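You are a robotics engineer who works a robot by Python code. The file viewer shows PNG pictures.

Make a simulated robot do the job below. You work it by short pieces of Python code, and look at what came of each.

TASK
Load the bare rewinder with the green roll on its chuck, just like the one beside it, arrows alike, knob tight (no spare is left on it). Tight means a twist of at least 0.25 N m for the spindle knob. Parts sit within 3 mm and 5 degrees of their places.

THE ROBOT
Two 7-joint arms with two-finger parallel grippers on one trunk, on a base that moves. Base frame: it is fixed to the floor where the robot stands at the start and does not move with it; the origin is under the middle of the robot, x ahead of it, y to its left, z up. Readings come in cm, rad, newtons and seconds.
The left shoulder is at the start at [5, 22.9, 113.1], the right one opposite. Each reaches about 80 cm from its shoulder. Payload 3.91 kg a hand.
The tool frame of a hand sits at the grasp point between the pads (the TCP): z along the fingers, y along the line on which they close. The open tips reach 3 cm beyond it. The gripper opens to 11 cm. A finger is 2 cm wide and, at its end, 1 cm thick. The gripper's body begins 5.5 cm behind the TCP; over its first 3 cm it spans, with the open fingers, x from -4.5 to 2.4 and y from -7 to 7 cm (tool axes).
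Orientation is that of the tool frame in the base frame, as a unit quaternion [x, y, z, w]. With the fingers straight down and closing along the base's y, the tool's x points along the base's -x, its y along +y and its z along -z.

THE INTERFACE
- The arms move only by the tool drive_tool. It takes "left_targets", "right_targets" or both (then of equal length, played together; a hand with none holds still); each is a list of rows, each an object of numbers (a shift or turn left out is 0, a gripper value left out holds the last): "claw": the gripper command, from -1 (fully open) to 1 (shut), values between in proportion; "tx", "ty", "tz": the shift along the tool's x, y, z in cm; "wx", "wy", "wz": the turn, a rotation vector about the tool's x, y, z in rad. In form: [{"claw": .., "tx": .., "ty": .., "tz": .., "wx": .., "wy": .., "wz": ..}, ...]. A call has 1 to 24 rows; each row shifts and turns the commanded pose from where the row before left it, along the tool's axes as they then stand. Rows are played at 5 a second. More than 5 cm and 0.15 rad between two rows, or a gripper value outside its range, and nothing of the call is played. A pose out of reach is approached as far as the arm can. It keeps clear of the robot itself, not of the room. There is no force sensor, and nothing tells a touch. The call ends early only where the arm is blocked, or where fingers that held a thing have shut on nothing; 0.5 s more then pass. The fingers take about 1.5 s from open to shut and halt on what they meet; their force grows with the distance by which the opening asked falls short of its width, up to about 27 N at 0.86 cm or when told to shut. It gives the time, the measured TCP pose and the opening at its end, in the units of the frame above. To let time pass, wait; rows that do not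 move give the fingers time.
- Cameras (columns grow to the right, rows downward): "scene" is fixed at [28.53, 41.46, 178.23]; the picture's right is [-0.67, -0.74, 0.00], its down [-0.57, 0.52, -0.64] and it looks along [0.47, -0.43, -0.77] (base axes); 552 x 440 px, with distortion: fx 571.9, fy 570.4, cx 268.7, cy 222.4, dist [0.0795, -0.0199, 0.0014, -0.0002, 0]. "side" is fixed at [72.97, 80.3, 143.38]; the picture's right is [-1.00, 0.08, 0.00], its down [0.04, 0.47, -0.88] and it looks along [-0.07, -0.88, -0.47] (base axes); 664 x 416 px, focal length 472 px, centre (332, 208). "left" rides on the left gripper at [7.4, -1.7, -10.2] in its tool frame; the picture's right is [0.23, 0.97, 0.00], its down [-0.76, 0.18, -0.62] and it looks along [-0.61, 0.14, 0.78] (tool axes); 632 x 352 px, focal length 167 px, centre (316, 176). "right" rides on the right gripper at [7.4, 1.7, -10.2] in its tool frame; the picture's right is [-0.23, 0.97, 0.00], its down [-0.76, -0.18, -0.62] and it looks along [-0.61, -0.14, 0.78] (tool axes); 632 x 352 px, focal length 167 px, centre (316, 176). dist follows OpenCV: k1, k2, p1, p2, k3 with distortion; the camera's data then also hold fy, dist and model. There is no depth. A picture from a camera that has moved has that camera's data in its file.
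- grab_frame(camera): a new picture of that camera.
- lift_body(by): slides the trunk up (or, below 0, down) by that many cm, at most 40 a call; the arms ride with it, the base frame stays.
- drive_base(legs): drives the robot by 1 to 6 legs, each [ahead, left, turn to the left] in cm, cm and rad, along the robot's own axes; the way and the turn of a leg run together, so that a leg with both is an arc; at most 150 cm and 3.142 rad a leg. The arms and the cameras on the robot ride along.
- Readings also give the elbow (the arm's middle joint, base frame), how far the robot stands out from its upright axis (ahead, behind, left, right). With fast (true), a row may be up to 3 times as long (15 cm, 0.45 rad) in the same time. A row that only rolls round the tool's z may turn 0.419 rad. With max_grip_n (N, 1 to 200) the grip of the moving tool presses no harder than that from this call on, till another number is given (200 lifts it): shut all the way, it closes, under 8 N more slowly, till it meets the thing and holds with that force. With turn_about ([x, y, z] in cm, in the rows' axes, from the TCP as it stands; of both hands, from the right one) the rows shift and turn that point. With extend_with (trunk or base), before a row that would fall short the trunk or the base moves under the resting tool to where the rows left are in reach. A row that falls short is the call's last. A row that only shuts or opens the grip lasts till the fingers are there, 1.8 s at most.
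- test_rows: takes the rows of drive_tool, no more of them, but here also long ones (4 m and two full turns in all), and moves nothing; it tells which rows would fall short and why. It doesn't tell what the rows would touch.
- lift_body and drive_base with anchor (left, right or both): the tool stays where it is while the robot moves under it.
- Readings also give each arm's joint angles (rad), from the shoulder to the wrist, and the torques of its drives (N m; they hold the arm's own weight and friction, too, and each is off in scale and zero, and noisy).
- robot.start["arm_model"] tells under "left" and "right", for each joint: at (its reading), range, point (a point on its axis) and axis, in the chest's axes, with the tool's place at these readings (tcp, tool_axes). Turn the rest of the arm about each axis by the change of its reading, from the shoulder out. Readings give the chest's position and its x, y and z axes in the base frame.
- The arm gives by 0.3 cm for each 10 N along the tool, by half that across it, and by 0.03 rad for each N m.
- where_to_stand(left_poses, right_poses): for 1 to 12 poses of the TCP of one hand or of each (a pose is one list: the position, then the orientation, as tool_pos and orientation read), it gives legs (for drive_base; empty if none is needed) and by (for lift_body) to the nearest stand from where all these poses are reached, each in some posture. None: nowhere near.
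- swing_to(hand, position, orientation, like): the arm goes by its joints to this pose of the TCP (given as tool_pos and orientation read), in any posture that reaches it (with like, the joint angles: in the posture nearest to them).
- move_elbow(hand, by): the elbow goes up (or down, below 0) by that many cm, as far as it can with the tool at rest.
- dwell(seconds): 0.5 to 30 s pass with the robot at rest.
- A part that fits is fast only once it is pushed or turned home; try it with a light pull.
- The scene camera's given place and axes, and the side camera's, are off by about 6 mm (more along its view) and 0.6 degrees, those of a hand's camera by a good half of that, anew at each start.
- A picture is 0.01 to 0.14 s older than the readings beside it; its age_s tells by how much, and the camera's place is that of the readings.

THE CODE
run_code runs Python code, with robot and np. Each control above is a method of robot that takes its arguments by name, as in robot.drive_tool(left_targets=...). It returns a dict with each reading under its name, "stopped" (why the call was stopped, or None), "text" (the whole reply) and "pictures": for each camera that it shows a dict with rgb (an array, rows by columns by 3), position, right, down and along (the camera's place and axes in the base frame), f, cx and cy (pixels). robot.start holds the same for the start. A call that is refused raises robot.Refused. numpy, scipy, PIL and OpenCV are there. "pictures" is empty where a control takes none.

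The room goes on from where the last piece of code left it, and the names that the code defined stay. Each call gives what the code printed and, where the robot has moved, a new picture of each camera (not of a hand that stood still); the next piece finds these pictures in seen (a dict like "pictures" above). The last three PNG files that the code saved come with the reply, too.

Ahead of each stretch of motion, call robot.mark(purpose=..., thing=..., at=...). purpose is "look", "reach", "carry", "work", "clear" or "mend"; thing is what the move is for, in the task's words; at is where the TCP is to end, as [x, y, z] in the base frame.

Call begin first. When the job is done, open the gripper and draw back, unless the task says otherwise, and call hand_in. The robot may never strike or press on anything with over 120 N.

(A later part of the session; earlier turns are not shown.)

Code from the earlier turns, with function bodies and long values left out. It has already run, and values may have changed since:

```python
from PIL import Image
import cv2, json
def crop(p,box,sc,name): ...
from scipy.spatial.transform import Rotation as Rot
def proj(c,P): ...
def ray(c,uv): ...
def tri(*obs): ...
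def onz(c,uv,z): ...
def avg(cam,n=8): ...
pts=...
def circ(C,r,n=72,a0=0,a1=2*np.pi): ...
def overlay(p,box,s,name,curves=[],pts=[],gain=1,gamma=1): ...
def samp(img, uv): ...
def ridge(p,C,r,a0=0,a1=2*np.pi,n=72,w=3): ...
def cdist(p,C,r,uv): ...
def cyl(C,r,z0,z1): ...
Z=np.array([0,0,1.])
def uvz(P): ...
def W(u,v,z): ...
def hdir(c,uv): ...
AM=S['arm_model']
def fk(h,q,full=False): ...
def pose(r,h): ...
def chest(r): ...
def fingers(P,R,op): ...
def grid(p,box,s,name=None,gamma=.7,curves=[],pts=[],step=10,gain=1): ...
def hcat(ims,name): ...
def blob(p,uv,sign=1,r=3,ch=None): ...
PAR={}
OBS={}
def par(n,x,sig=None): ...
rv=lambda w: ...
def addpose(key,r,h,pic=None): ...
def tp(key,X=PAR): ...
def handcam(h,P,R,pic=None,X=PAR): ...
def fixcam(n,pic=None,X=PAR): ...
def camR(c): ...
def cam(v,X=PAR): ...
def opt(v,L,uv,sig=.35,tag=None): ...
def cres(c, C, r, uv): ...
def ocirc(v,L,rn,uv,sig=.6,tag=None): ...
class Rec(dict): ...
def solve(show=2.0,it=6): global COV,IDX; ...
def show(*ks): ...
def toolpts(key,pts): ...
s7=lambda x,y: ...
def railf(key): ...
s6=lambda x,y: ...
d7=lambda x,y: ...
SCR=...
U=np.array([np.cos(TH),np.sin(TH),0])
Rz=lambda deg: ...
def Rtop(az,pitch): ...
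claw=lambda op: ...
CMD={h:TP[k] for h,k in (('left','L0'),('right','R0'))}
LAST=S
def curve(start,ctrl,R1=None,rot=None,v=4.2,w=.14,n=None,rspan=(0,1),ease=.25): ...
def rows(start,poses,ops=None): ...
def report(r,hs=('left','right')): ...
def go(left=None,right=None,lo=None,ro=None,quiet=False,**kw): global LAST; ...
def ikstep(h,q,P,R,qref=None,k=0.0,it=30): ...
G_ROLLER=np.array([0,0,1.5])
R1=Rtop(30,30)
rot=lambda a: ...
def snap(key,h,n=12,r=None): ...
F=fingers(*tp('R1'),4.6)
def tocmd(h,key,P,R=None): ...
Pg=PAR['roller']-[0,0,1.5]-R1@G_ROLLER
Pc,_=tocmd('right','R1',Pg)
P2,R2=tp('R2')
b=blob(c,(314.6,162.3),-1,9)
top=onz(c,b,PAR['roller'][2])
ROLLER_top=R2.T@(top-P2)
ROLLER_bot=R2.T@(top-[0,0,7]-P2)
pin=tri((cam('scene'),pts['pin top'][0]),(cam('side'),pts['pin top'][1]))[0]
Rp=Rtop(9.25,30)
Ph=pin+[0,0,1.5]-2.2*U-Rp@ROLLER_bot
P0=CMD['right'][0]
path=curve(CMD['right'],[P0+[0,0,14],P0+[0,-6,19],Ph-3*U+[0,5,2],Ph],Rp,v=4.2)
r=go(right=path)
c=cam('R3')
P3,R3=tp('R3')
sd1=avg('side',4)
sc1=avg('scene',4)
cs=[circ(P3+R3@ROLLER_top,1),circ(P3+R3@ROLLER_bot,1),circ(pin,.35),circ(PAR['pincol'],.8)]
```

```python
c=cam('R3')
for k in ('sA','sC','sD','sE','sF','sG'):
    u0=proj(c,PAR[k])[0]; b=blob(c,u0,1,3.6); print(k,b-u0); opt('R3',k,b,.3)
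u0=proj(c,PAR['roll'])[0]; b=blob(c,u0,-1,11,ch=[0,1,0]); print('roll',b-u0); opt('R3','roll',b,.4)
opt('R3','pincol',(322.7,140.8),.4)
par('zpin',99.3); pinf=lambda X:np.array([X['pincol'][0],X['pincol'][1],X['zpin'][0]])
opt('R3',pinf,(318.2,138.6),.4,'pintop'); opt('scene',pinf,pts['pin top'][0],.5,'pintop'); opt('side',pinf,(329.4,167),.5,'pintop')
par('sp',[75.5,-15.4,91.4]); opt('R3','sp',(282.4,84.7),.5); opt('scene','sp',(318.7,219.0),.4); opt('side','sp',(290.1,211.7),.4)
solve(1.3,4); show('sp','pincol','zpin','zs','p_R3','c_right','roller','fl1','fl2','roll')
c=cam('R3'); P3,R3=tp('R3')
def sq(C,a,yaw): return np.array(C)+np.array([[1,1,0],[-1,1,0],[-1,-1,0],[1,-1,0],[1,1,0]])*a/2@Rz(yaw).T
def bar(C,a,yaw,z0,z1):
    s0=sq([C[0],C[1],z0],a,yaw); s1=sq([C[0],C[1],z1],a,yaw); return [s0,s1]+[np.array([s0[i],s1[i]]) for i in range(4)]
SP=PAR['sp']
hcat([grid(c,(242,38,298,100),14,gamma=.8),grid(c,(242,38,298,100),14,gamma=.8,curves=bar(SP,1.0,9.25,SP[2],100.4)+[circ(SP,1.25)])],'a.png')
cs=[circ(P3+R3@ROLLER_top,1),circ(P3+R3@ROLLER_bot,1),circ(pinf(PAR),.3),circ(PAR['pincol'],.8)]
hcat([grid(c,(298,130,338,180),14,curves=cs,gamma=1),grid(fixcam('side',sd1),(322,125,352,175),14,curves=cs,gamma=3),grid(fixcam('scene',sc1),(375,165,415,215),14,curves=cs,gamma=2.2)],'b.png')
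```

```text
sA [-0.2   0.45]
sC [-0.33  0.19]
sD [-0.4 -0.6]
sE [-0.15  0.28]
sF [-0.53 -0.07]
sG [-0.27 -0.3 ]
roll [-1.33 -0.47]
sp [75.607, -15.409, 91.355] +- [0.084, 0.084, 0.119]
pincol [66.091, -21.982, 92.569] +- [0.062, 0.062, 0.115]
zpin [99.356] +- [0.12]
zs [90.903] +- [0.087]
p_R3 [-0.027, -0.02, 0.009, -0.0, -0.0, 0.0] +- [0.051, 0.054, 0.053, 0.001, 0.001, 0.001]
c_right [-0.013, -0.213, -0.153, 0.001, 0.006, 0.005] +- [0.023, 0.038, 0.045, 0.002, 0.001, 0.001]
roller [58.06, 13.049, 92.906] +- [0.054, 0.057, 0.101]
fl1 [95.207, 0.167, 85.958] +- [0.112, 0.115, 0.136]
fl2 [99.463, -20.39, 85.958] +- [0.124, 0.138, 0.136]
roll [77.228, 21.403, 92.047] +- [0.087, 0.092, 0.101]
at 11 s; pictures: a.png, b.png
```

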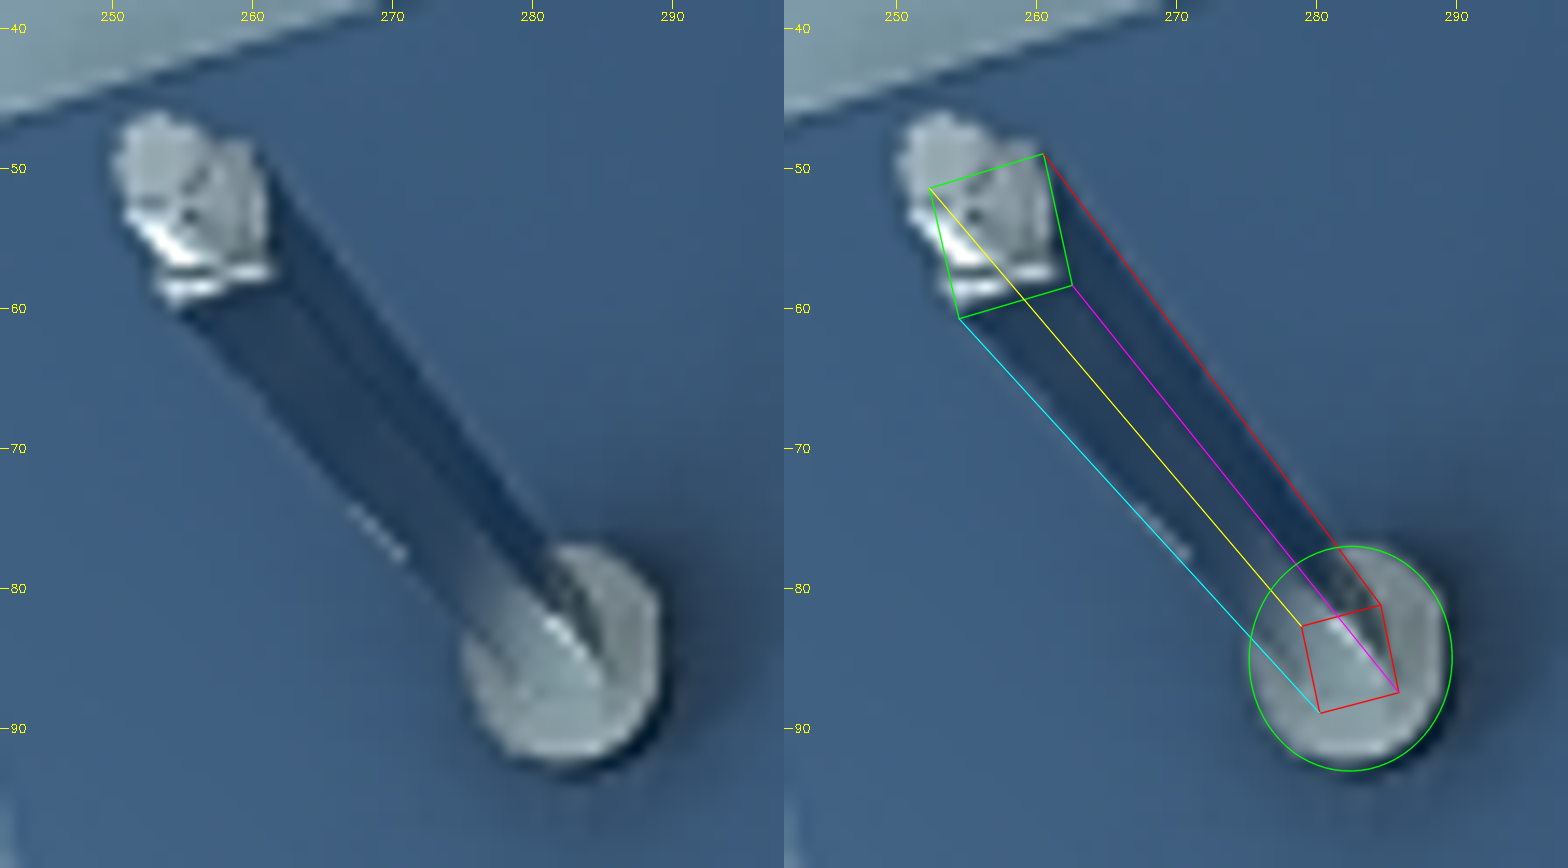

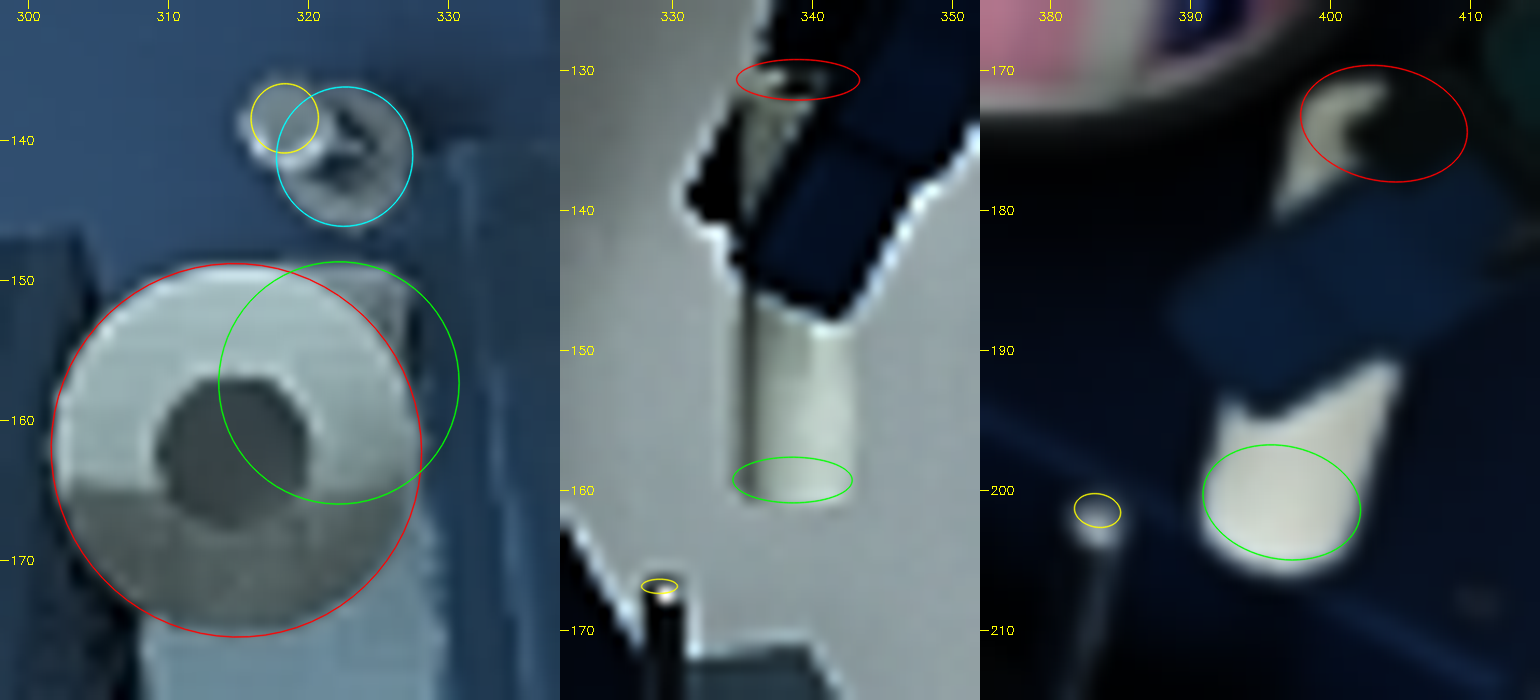

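```python
par('rt',P3+R3@ROLLER_top); par('rb',P3+R3@ROLLER_bot)
opt('R3','rt',(314.7,162.3),.2); opt('side','rt',(338.9,131.1),.4); opt('scene','rt',proj(cam('scene'),PAR['rt'])[0]+[-.6,.5],.5)
opt('R3','rb',proj(c,PAR['rb'])[0],np.array([3,.3])); opt('side','rb',(338.9,159.5),.4); opt('scene','rb',proj(cam('scene'),PAR['rb'])[0]+[-.35,1.0],.4)
OBS['rlen']=lambda X:(X['rt']-X['rb']-[0,0,7.05])/[.08,.08,.08]
solve(1.3,3); show('rt','rb','pincol','zpin','p_R3')
P3,R3=tp('R3'); ROLLER_top=R3.T@(PAR['rt']-P3); ROLLER_bot=R3.T@(PAR['rb']-P3); print(ROLLER_top,ROLLER_bot)
d=pinf(PAR)+[0,0,.45]-PAR['rb']; print(d)
P0=CMD['right'][0]
r=go(right=curve(CMD['right'],[P0+d*[.8,.8,0],P0+d],v=1.2))
snap('R4','right'); c=cam('R4'); sd1=avg('side',4); sc1=avg('scene',4)
def screws(key,names,rr=3.6):
    c=cam(key)
    for k in names:
        u0=proj(c,PAR[k])[0]; b=blob(c,u0,1,rr); print(k,b-u0,end=' '); 
        if np.linalg.norm(b-u0)<2.5: opt(key,k,b,.3)
    print()
screws('R4',('sA','sC','sD','sE','sF','sG')); solve(1.3,2); c=cam('R4'); P3,R3=tp('R4')
print(P3+R3@ROLLER_top-pinf(PAR),P3+R3@ROLLER_bot-pinf(PAR))
cs=[circ(P3+R3@ROLLER_top,1),circ(P3+R3@ROLLER_bot,1),circ(pinf(PAR),.3),circ(PAR['pincol'],.8)]
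hcat([grid(c,(298,130,338,180),14,curves=cs,gamma=1),grid(fixcam('side',sd1),(315,125,345,175),14,curves=cs,gamma=2),grid(fixcam('scene',sc1),(365,165,405,215),14,curves=cs,gamma=1.5)],'b.png')
```

```text
rt [63.759, -22.51, 107.889] +- [0.055, 0.055, 0.093]
rb [63.79, -22.49, 100.845] +- [0.058, 0.081, 0.098]
pincol [66.091, -21.983, 92.571] +- [0.061, 0.062, 0.115]
zpin [99.364] +- [0.12]
p_R3 [-0.023, -0.015, 0.016, -0.0, 0.0, 0.0] +- [0.049, 0.054, 0.053, 0.001, 0.001, 0.001]
[ 0.83 -0.03  0.31] [-2.68 -0.08  6.42]
[ 2.3   0.51 -1.03]
t 12.1 stopped None chest [-0.04, 0.03, 113.11] out [68.4, 29.5, 48.3, 45.0]
  right P [ 65.24 -22.07 106.74] uvz [ 60.84 -32.27 106.74] dP [-0.03 -0.08  0.13] dR(deg) [-0.19 -0.26 -0.04] open 1.94
    q [2.084, 0.548, -2.145, 1.251, -1.304, 0.976, 0.471] elbow uvz [ 23.19 -41.97 125.55] tau [14.04, -1.8, 5.5, -2.74, -0.2, -0.32, -0.15]
sA [-0.57  0.3 ] sC [-0.97  0.61] sD [-0.35  0.1 ] sE [-0.08  0.27] sF [-0.62 -0.22] sG [-0.32 -0.29] 
[0.07 0.   7.54] [0.1  0.02 0.5 ]
at 12 s; pictures: scene, right, side, b.png
```

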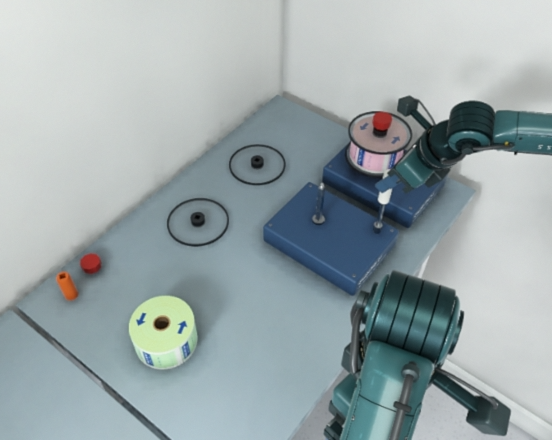

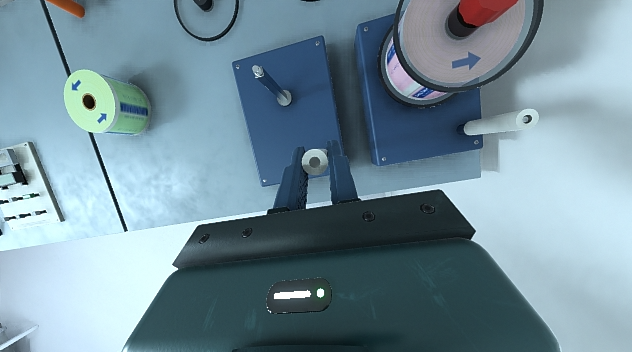

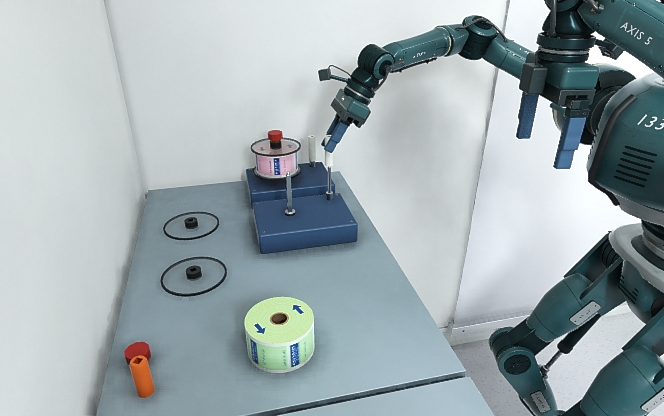

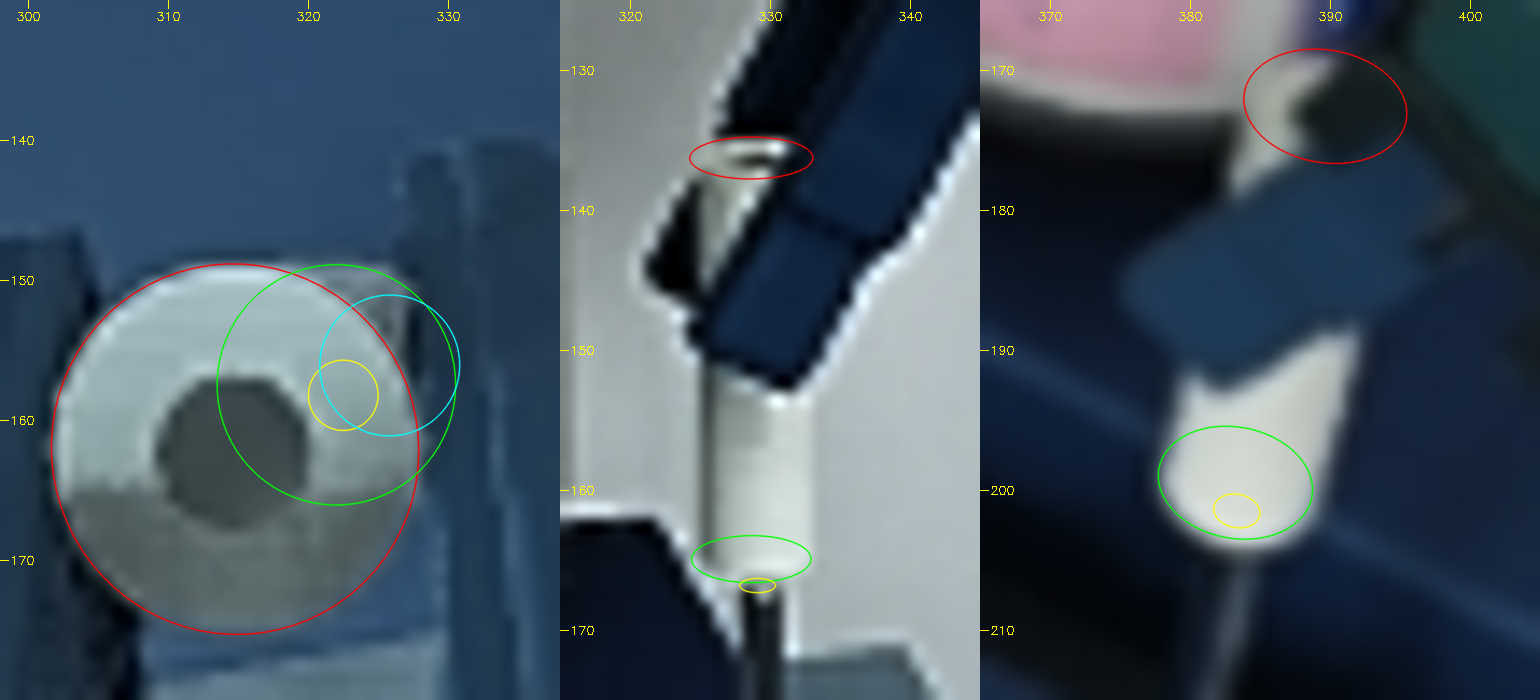

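```python
P0=CMD['right'][0]; Rc=CMD['right'][1]; dx=np.array([-.09,-.02,0])
r=go(right=[(P0+dx+[0,0,z],Rc) for z in (-.1,-.4,-.7,-1.0,-1.4)])
p=avg('right',4); b=blob(p,(314.6,162.3),-1,7); print(b)
hcat([grid(p,(298,130,338,180),14,gamma=1),grid(avg('side',2),(315,125,345,175),14,gamma=2)],'b.png')
```

```text
t 13.5 stopped None chest [-0.02, 0.02, 113.11] out [68.3, 29.5, 48.3, 45.2]
  right P [ 65.21 -22.   105.3 ] uvz [ 60.83 -32.2  105.3 ] dP [0.03 0.01 0.09] dR(deg) [-0.19 -0.26 -0.04] open 1.94
    q [2.068, 0.555, -2.157, 1.276, -1.325, 0.948, 0.492] elbow uvz [ 23.03 -42.13 125.15] tau [14.21, -1.25, 5.57, -2.88, -0.13, -0.33, -0.15]
[314.64 162.46]
at 13 s; pictures: scene, right, side, b.png
```

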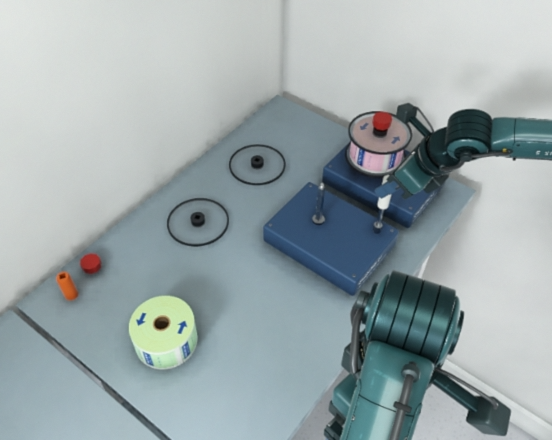

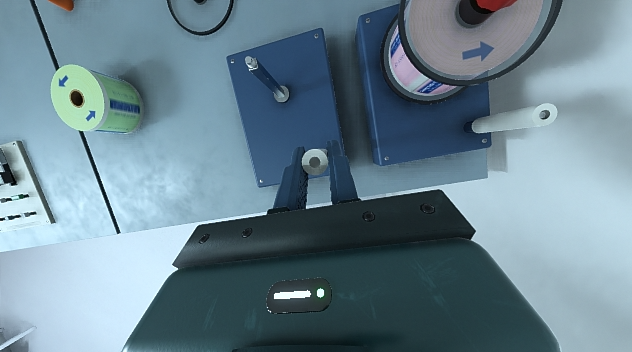

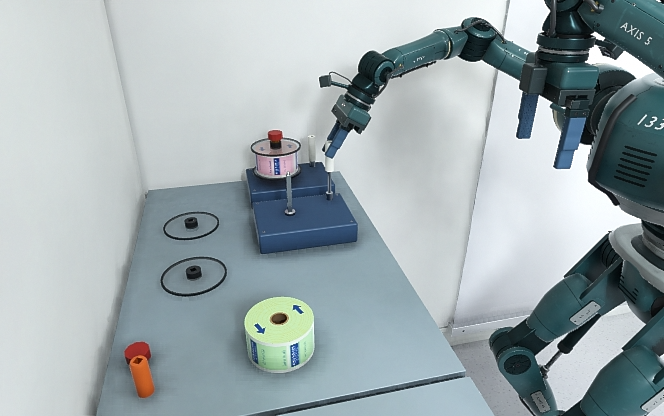

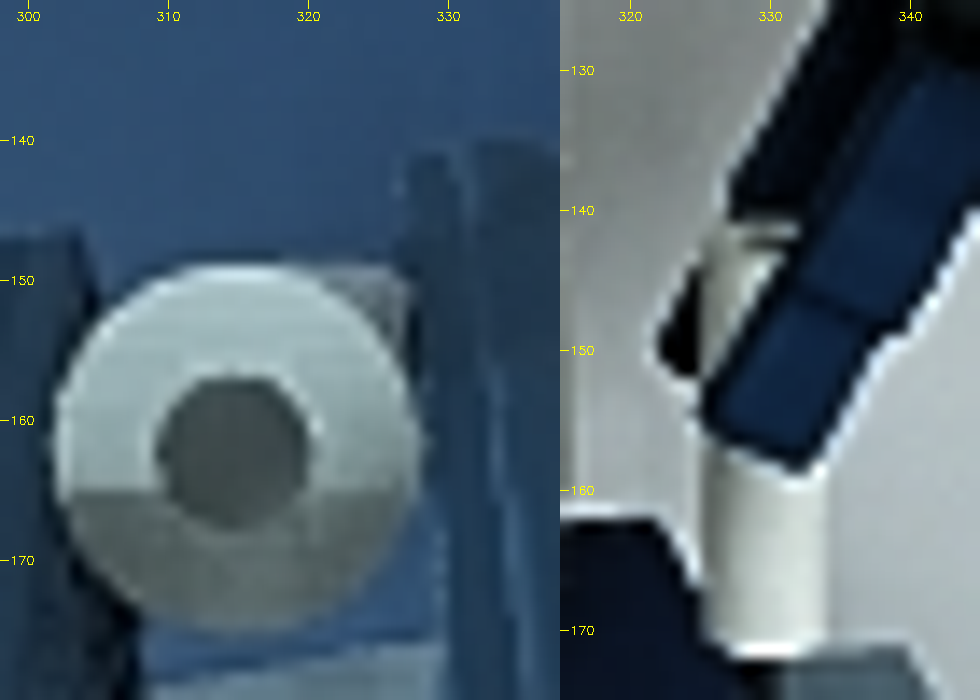

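```python
P0=CMD['right'][0]
r=go(right=curve(CMD['right'],[P0+[0,0,-6.05]],v=1.2))
snap('R5','right'); c=cam('R5'); b=blob(c,(314.6,162.3),-1,7); print(b)
hcat([grid(c,(298,130,338,180),14,gamma=1),grid(avg('side',2),(295,125,355,210),9,gamma=1)],'b.png')
grid(c,(120,0,500,240),4,'a.png',pts=[PAR[k] for k in SCR],step=20,curves=bar(PAR['sp'],1.0,9.25,PAR['sp'][2],100.55));
```

```text
t 15.1 stopped None chest [-0.04, 0.02, 113.09] out [68.3, 29.5, 48.3, 45.7]
  right P [ 65.13 -22.09  99.39] uvz [ 60.73 -32.27  99.39] dP [-0.05 -0.08  0.23] dR(deg) [-0.19 -0.26 -0.04] open 1.94
    q [1.958, 0.572, -2.147, 1.309, -1.44, 0.864, 0.564] elbow uvz [ 23.6  -42.68 122.25] tau [13.06, -1.21, 5.38, -2.23, -0.26, -0.29, -0.15]
[312.26 163.98]
at 15 s; pictures: scene, right, side, b.png, a.png
```

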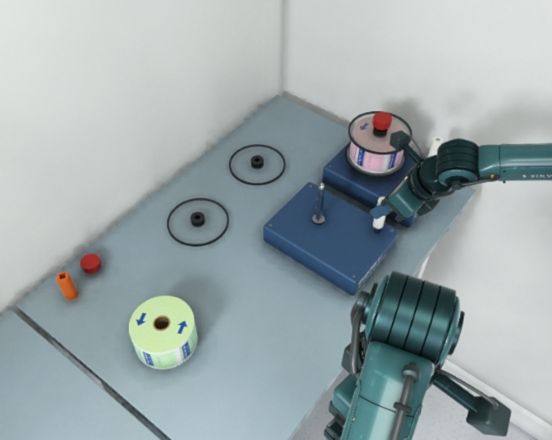

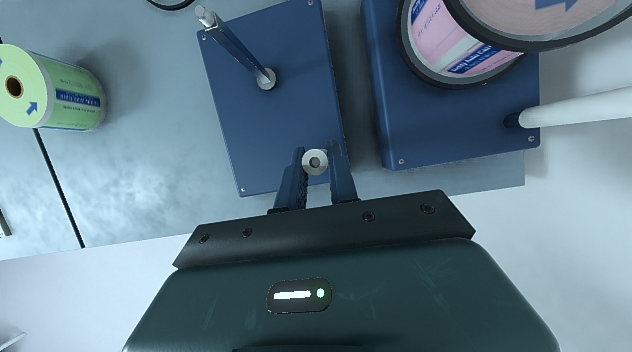

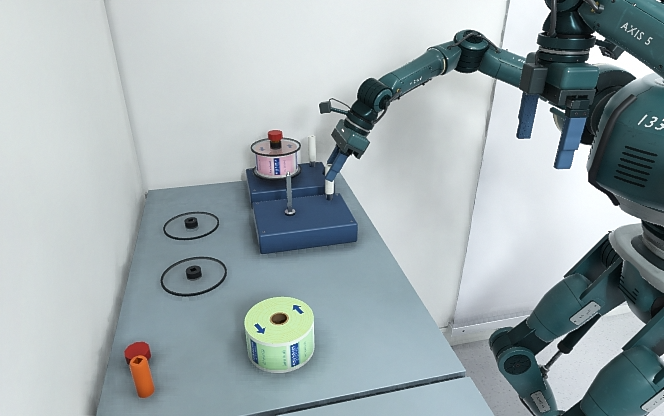

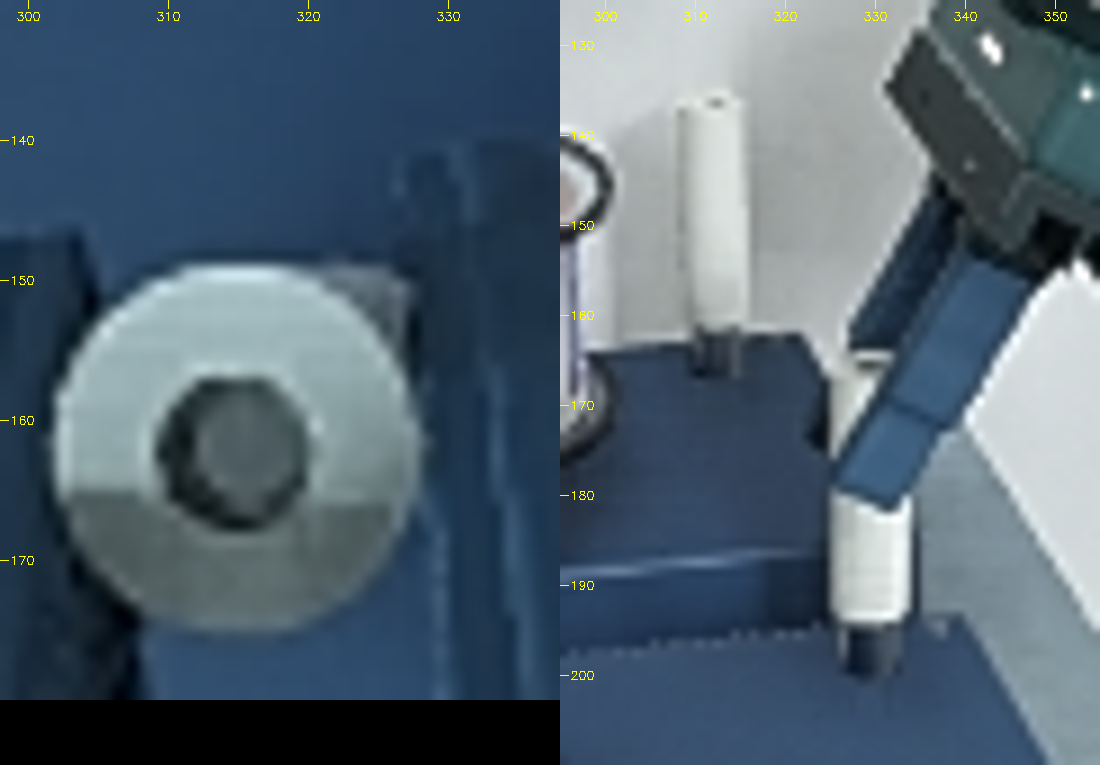

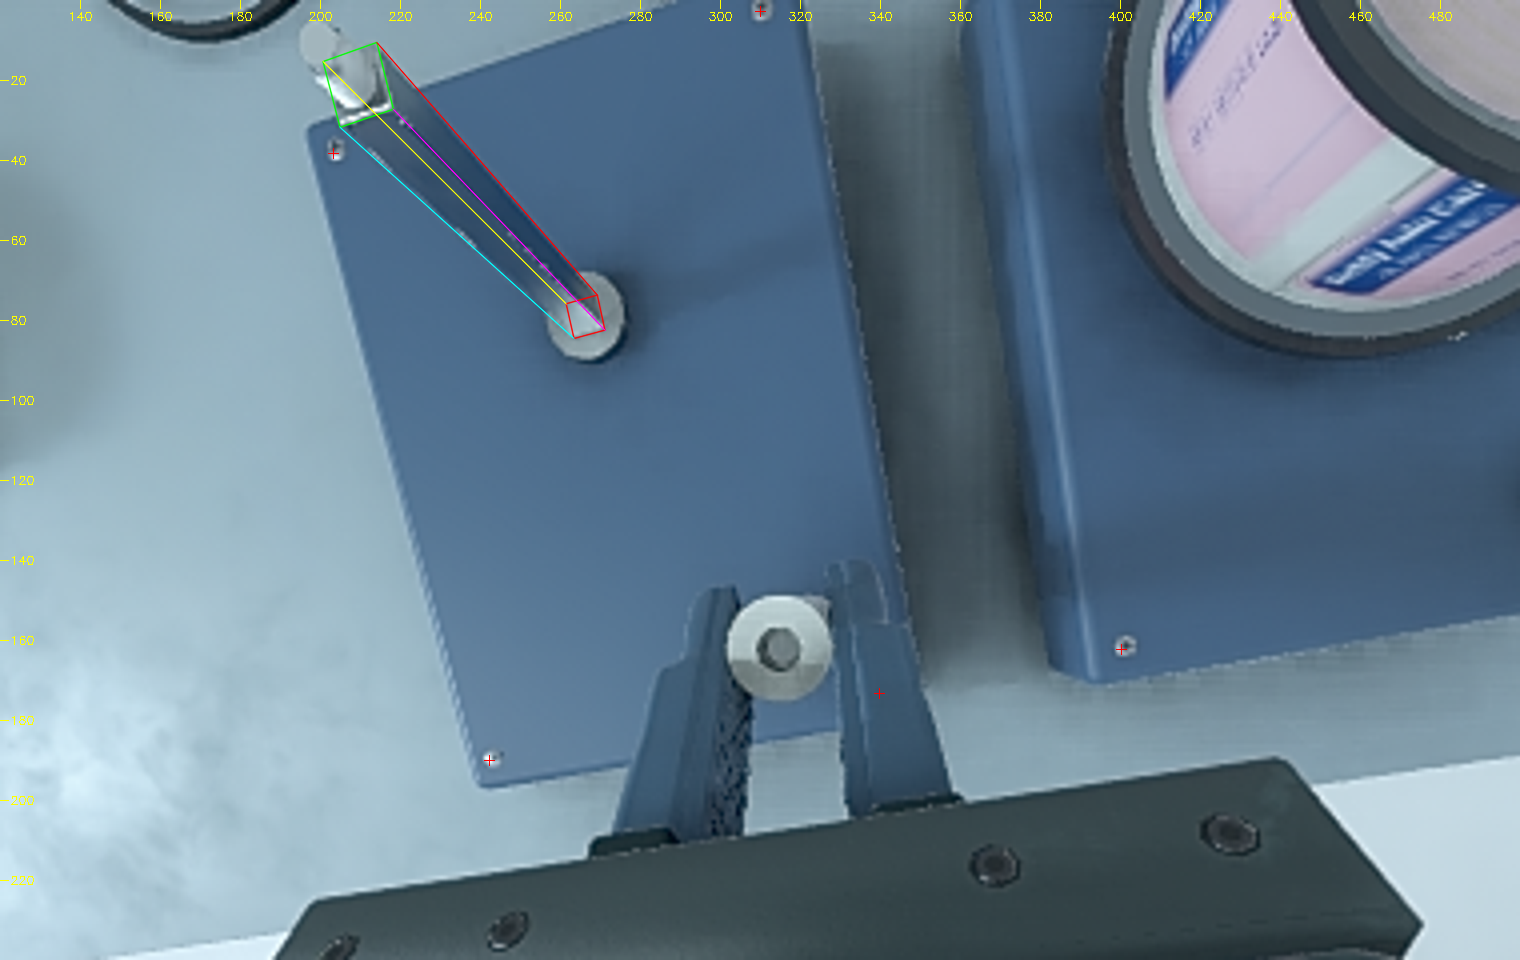

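```python
opt('R5','sD',(242.7,189.7),.4); opt('R5','sE',(203.7,37.5),.4); opt('R5','sF',(401.3,161.3),.4)
opt('R5','sp',(266.4,78.8),.4)
OBS[('R5','rtop')]=lambda X:(proj(cam('R5',X),X['pincol']+[0,0,7.02])-[314.7,162.3]).ravel()/.7
solve(1.3,3); SP=PAR['sp']
hcat([grid(cam('R5'),(190,0,230,45),18,gamma=.9,step=5),grid(cam('R4'),(245,58,275,88),18,gamma=.9,step=5),grid(cam('R3'),(242,40,272,70),18,gamma=.9,step=5)],'a.png')
def rect(c,C,half,s,gamma=.7,gain=1,yaw=9.25,curves=[]):
    "top view of plane z=C[2]; picture up = azimuth yaw, left = +90"
    n=int(2*half*s); k=(np.arange(n)+.5)/s-half; A,B=np.meshgrid(-k,-k); R=Rz(yaw)
    Pw=np.array(C)+np.stack([B,A,0*A],-1).reshape(-1,3)@R.T; uv=proj(c,Pw).reshape(n,n,2).astype(np.float32)-.5
    a=c['rgbf'] if 'rgbf' in c else c['rgb']
    im=cv2.remap(a.astype(np.float32),uv[...,0],uv[...,1],cv2.INTER_CUBIC); im=(255*np.clip(im*gain/255,0,1)**gamma).astype(np.uint8)
    cols=[(255,0,0),(0,255,0),(255,255,0),(0,255,255),(255,0,255)]
    for i,cv in enumerate(curves):
        o=np.array(c['position']); cv=o+(cv-o)*((C[2]-o[2])/(cv[:,2]-o[2]))[:,None]
        l=(cv-C)@R; px=np.stack([(half-l[:,1])*s,(half-l[:,0])*s],1)-.5
        cv2.polylines(im,[np.round(px*16).astype(np.int32)],False,cols[i%5],1,cv2.LINE_AA,4)
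    return im
hcat([rect(cam(v),[SP[0],SP[1],100.5],1.5,150,1,curves=[sq([SP[0],SP[1],100.5],1,9.25)]) for v in ('R5','R4','R3')],'b.png')
ims=[np.hstack([rect(cam(v),C,1.8,100,g,gn) for C,g,gn in ((PAR['fl1']+[0,0,1.5],.8,3),(PAR['fl2']+[0,0,1.5],.8,3),(PAR['chuck'],1,1))]) for v in ('scene','side')]
Image.fromarray(np.vstack(ims)).save('c.png')
```

```text
at 15 s; pictures: a.png, b.png, c.png
```

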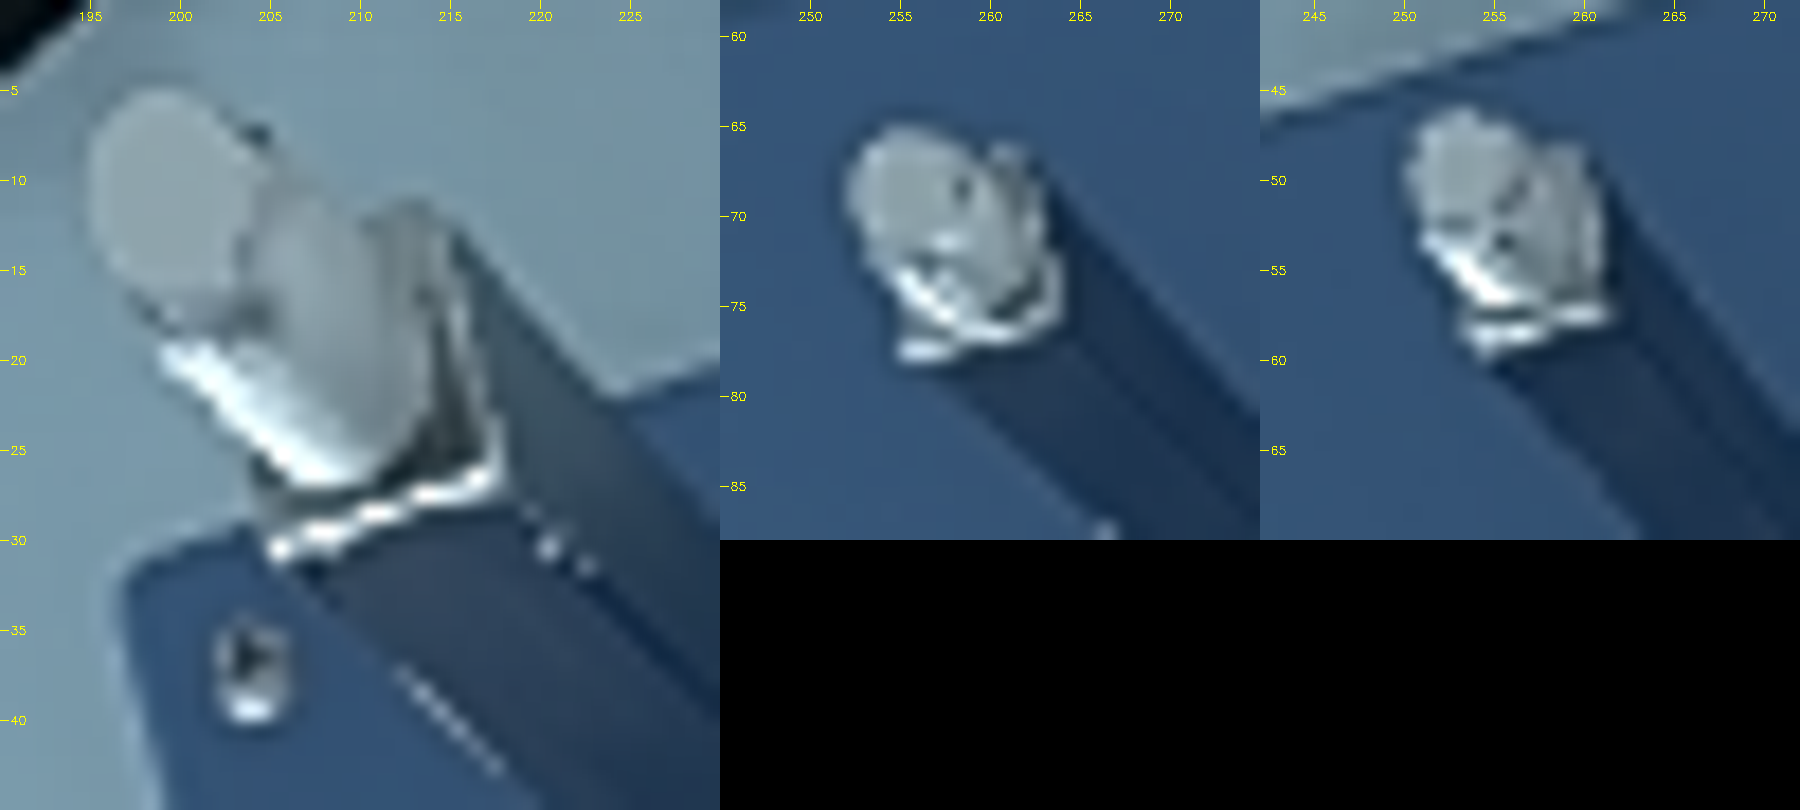

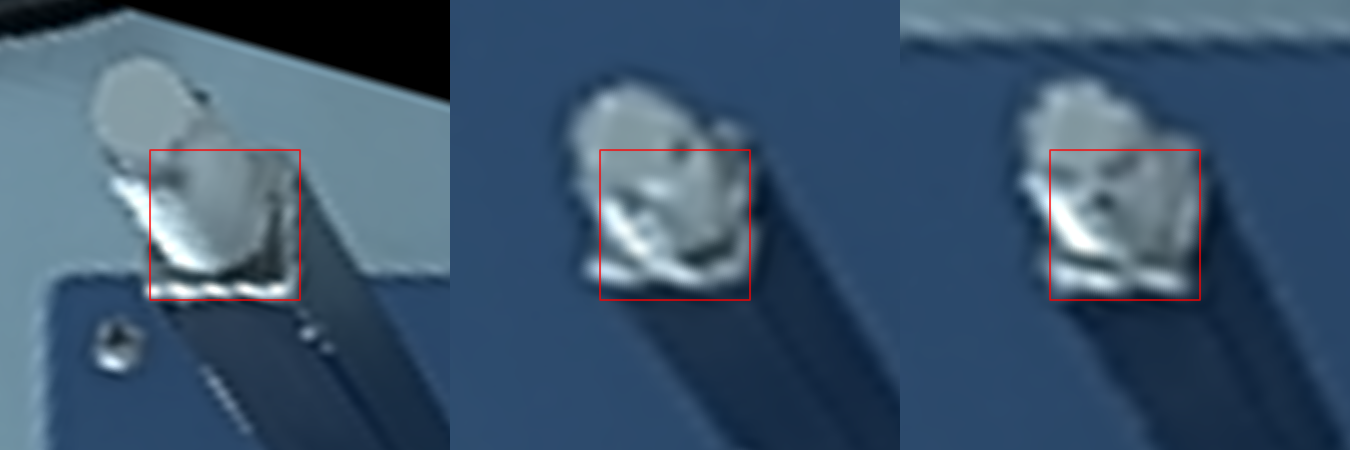

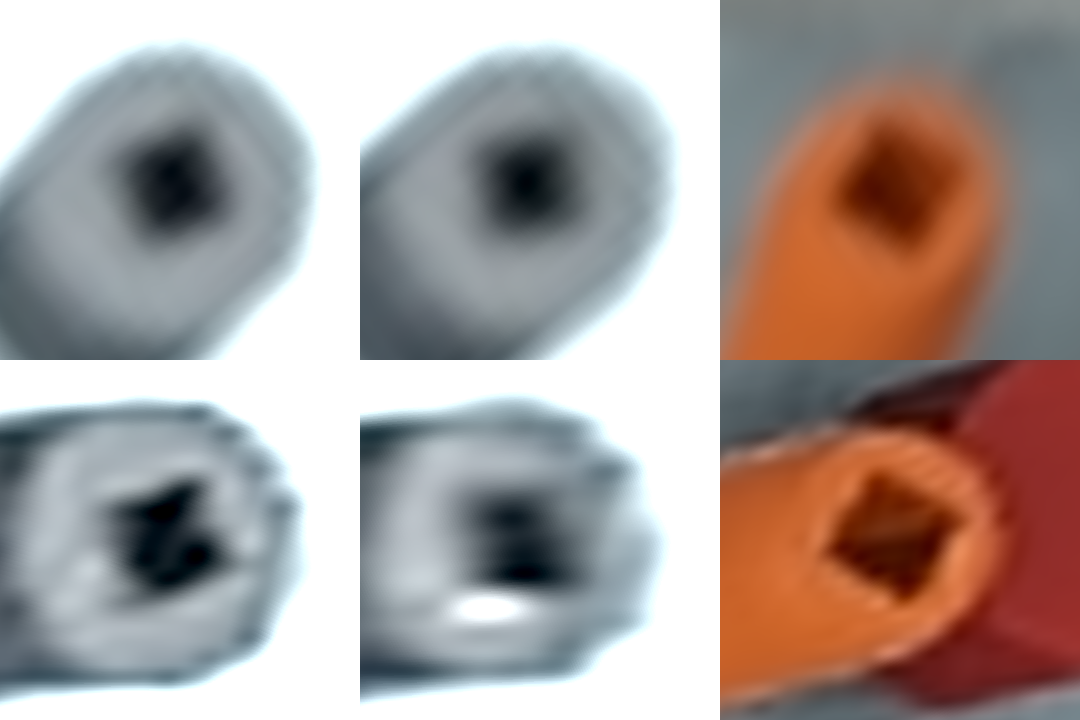

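```python
par('zsp',101.5); spt=lambda X:np.array([X['sp'][0],X['sp'][1],X['zsp'][0]])
for v,uv in (('R5',(199.4,10.7)),('R4',(255.3,68.3)),('R3',(253.2,49.2))): opt(v,spt,uv,.35,'sptop')
solve(1.3,3); show('sp','zsp'); SP=PAR['sp']
for k in ('sp','fl1','fl2','top','chuck','roll','pincol'): print(k,uvz(PAR[k]))
KN=tri((cam('scene'),pts['knob'][0]),(cam('side'),pts['knob'][1]))[0]; print('knob',KN,uvz(KN))
o1,d1=hdir(cam('scene'),(283,60)); o2,d2=hdir(cam('side'),(133,130)); t=np.linalg.solve(np.array([d1,-d2]).T,o2-o1); print('wall corner',uvz([*(o1+t[0]*d1),0]),uvz(onz(cam('scene'),(281,94),85.85)))
print('legs',uvz(onz(cam('R0'),(941/2.5,198/2.5),0)),uvz(onz(cam('L0'),(807/2.5,216/2.5),0)),uvz(onz(cam('R0'),(722/2.5,296/2.5),0)))
az=lambda d:np.degrees(np.arctan2(d[1],d[0]))
cS=cam('scene')
print('arrows green',az(onz(cS,(40+606/6,235+507/6),92.05)-onz(cS,(40+855/6,235+553/6),92.05)),'pink',az(onz(cS,(335+289/10,100+268/10),99.1)-onz(cS,(335+609/10,100+400/10),99.1)))
T0=9.25
def Rhor(azm,roll):
    "fingers level toward azimuth; roll 0: tool y up"
    z=Rz(azm)@[1,0,0]; y=Z; R=np.array([np.cross(y,z),y,z]).T; return R@Rz(roll)
def sim(h,q,stand,start,segs,pr=True):
    Cc,hd=stand; Rb=Rz(hd); cur=start; out=[]; rg=np.array(AM[h]['range'])
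    for nm,P,R in segs:
        ps=curve(cur,[P],R if not callable(R) else None,rot=R if callable(R) else None); worst=0; mg=9; ev=0;ez=200
        for Q,Rq in ps:
            q,e,el=ikstep(h,q,Rb.T@(Q-Cc),Rb.T@Rq,it=6); worst=max(worst,e); mg=min(mg,(q-rg[:,0]).min(),(rg[:,1]-q).min()); E=uvz(Rb@el+Cc); ev=min(ev,E[1]); ez=min(ez,E[2])
        cur=ps[-1]
        if pr: print(f'{h[0]} {nm:10s}',q,'err %.3f margin %.2f'%(worst,mg),'elbow',E.round(0),'minv %.0f'%ev,'wrist',uvz(cur[0]-19*cur[1][:,2]).round(0))
    return q,cur
def ride(stand,PR):
    Cc,hd=stand; C0,R0=chest(LAST); Rb=Rz(hd)@R0.T; return Cc+Rb@(PR[0]-C0),Rb@PR[1]
def plan(stand):
    print('STAND',uvz(stand[0]),stand[1])
    q,cur=sim('right',LAST['right_joint angles'],(chest(LAST)[0],0),CMD['right'],[('up',CMD['right'][0]+[0,0,6],CMD['right'][1])])
    cur=ride(stand,cur); print(uvz(cur[0]))
    sim('right',q,stand,cur,[('fl2',W(94.2,-36.1,89.4),Rtop(T0+0,25)),('hand',W(84,-27,110),Rtop(T0-10,25)),('back',W(84,-35,118),Rtop(T0,25)),('fl1',W(93.2,-15.5,89.4),Rtop(T0+22,25)),('over',W(71.3,-27.3,106),Rtop(T0,25)),('seat',W(71.3,-27.3,102.5),Rtop(T0,25))])
    cur=ride(stand,CMD['left']); print(uvz(cur[0]))
    for r0,r1 in ((180,0),(180,360),(0,180),(0,-180)):
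        print(r0,r1,uvz(Rhor(T0-90,r1)[:,0]))
        q,c2=sim('left',LAST['left_joint angles'],stand,cur,[('hand',W(85,-20,107),Rhor(T0-90,r0)),('flip',W(72.1,-20.5,106),lambda a:Rhor(T0-90,r0+(r1-r0)*a)),('seat',W(72.1,-20.5,94),Rhor(T0-90,r1))])
plan((W(33,-5,118),0))
```

```text
sp [75.656, -15.37, 91.334] +- [0.054, 0.047, 0.096]
zsp [101.371] +- [0.077]
sp [ 72.2  -27.33  91.33]
fl1 [ 94.02 -15.11  85.95]
fl2 [ 94.92 -36.08  85.95]
top [ 72.12 -48.35  99.39]
chuck [100.62  12.77  92.09]
roll [79.67  8.72 92.02]
pincol [ 61.7  -32.28  92.6 ]
knob [99.84 22.54 88.05] [102.16   6.2   88.05]
wall corner [108.41 -63.38   0.  ] [106.28 -59.94  85.85]
legs [57.34 15.95  0.  ] [57.05 15.55  0.  ] [ 58.55 -54.01   0.  ]
arrows green 35.38884897192571 pink 13.221375955551645
STAND [ 33.  -5. 118.] 0
r up         [ 2.03  0.57 -2.1   1.27 -1.36  0.98  0.49] err 0.000 margin 0.44 elbow [ 23. -42. 124.] minv -43 wrist [ 51. -32. 122.]
[ 93.77 -37.35 110.07]
r fl2        [ 1.67  0.45 -2.2   1.13 -1.46  0.71  0.56] err 0.000 margin 0.37 elbow [ 61. -45. 120.] minv -47 wrist [ 86. -36. 107.]
r hand       [ 2.23  0.5  -2.16  1.72 -1.43  1.08  1.13] err 0.000 margin 0.33 elbow [ 55. -45. 134.] minv -46 wrist [ 76. -26. 127.]
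r back       [ 2.31  0.7  -2.09  1.59 -1.28  1.21  0.62] err 0.000 margin 0.41 elbow [ 50. -50. 134.] minv -50 wrist [ 76. -35. 135.]
r fl1        [ 1.64  0.13 -2.13  1.13 -1.47  0.72  0.5 ] err 0.000 margin 0.43 elbow [ 64. -36. 119.] minv -50 wrist [ 86. -19. 107.]
r over       [ 2.39  0.74 -2.29  2.27 -1.62  0.98  1.29] err 0.000 margin 0.25 elbow [ 48. -51. 135.] minv -51 wrist [ 63. -27. 123.]
r seat       [ 2.32  0.71 -2.34  2.28 -1.76  0.93  1.38] err 0.000 margin 0.23 elbow [ 50. -50. 134.] minv -50 wrist [ 63. -27. 120.]
[ 73.11   6.31 125.79]
180 0 [ 1. -0.  0.]
l hand       [ 1.    0.41 -1.06  1.46  2.33 -0.57  0.31] err 0.000 margin 0.08 elbow [ 68.  24. 103.] minv 0 wrist [ 85.  -1. 107.]
l flip       [ 1.14  0.59 -1.48  1.95  2.86 -0.07  3.  ] err 0.034 margin 0.00 elbow [ 68.  28. 107.] minv 0 wrist [ 72.  -2. 106.]
l seat       [ 0.76  0.51 -1.34  1.72  2.76 -0.27  2.8 ] err 0.000 margin 0.01 elbow [63. 27. 98.] minv 0 wrist [72. -2. 94.]
180 360 [ 1. -0. -0.]
l hand       [ 1.    0.41 -1.06  1.46  2.33 -0.57  0.31] err 0.000 margin 0.08 elbow [ 68.  24. 103.] minv 0 wrist [ 85.  -1. 107.]
l flip       [ 0.66  0.42 -0.91  1.95  1.55 -0.49 -2.22] err 0.000 margin 0.54 elbow [62. 25. 96.] minv 0 wrist [ 72.  -2. 106.]
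l seat       [ 0.41  0.34 -0.86  1.72  1.86 -0.56 -2.86] err 0.000 margin 0.15 elbow [56. 24. 91.] minv 0 wrist [72. -2. 94.]
0 180 [-1.  0.  0.]
l hand       [ 1.22  0.48 -1.39  1.46 -0.25  0.46 -0.07] err 0.000 margin 0.07 elbow [ 70.  25. 108.] minv 0 wrist [ 85.  -1. 107.]
l flip       [ 0.83  0.52 -1.12  1.95 -1.46  0.31 -2.24] err 0.000 margin 0.56 elbow [ 65.  27. 100.] minv 0 wrist [ 72.  -2. 106.]
l seat       [ 0.47  0.39 -0.95  1.72 -1.17  0.48 -2.91] err 0.000 margin 0.09 elbow [57. 25. 92.] minv 0 wrist [72. -2. 94.]
0 -180 [-1.  0. -0.]
l hand       [ 1.22  0.48 -1.39  1.46 -0.25  0.46 -0.07] err 0.000 margin 0.07 elbow [ 70.  25. 108.] minv 0 wrist [ 85.  -1. 107.]
l flip       [ 1.29  0.59 -1.65  1.95  1.09  0.13  1.74] err 0.000 margin 0.56 elbow [ 70.  28. 110.] minv 0 wrist [ 72.  -2. 106.]
l seat       [ 1.15  0.51 -1.83  1.72  0.96  0.39  1.71] err 0.000 margin 0.59 elbow [ 69.  26. 106.] minv 0 wrist [72. -2. 94.]
at 15 s; pictures: none, as the robot has not moved
```

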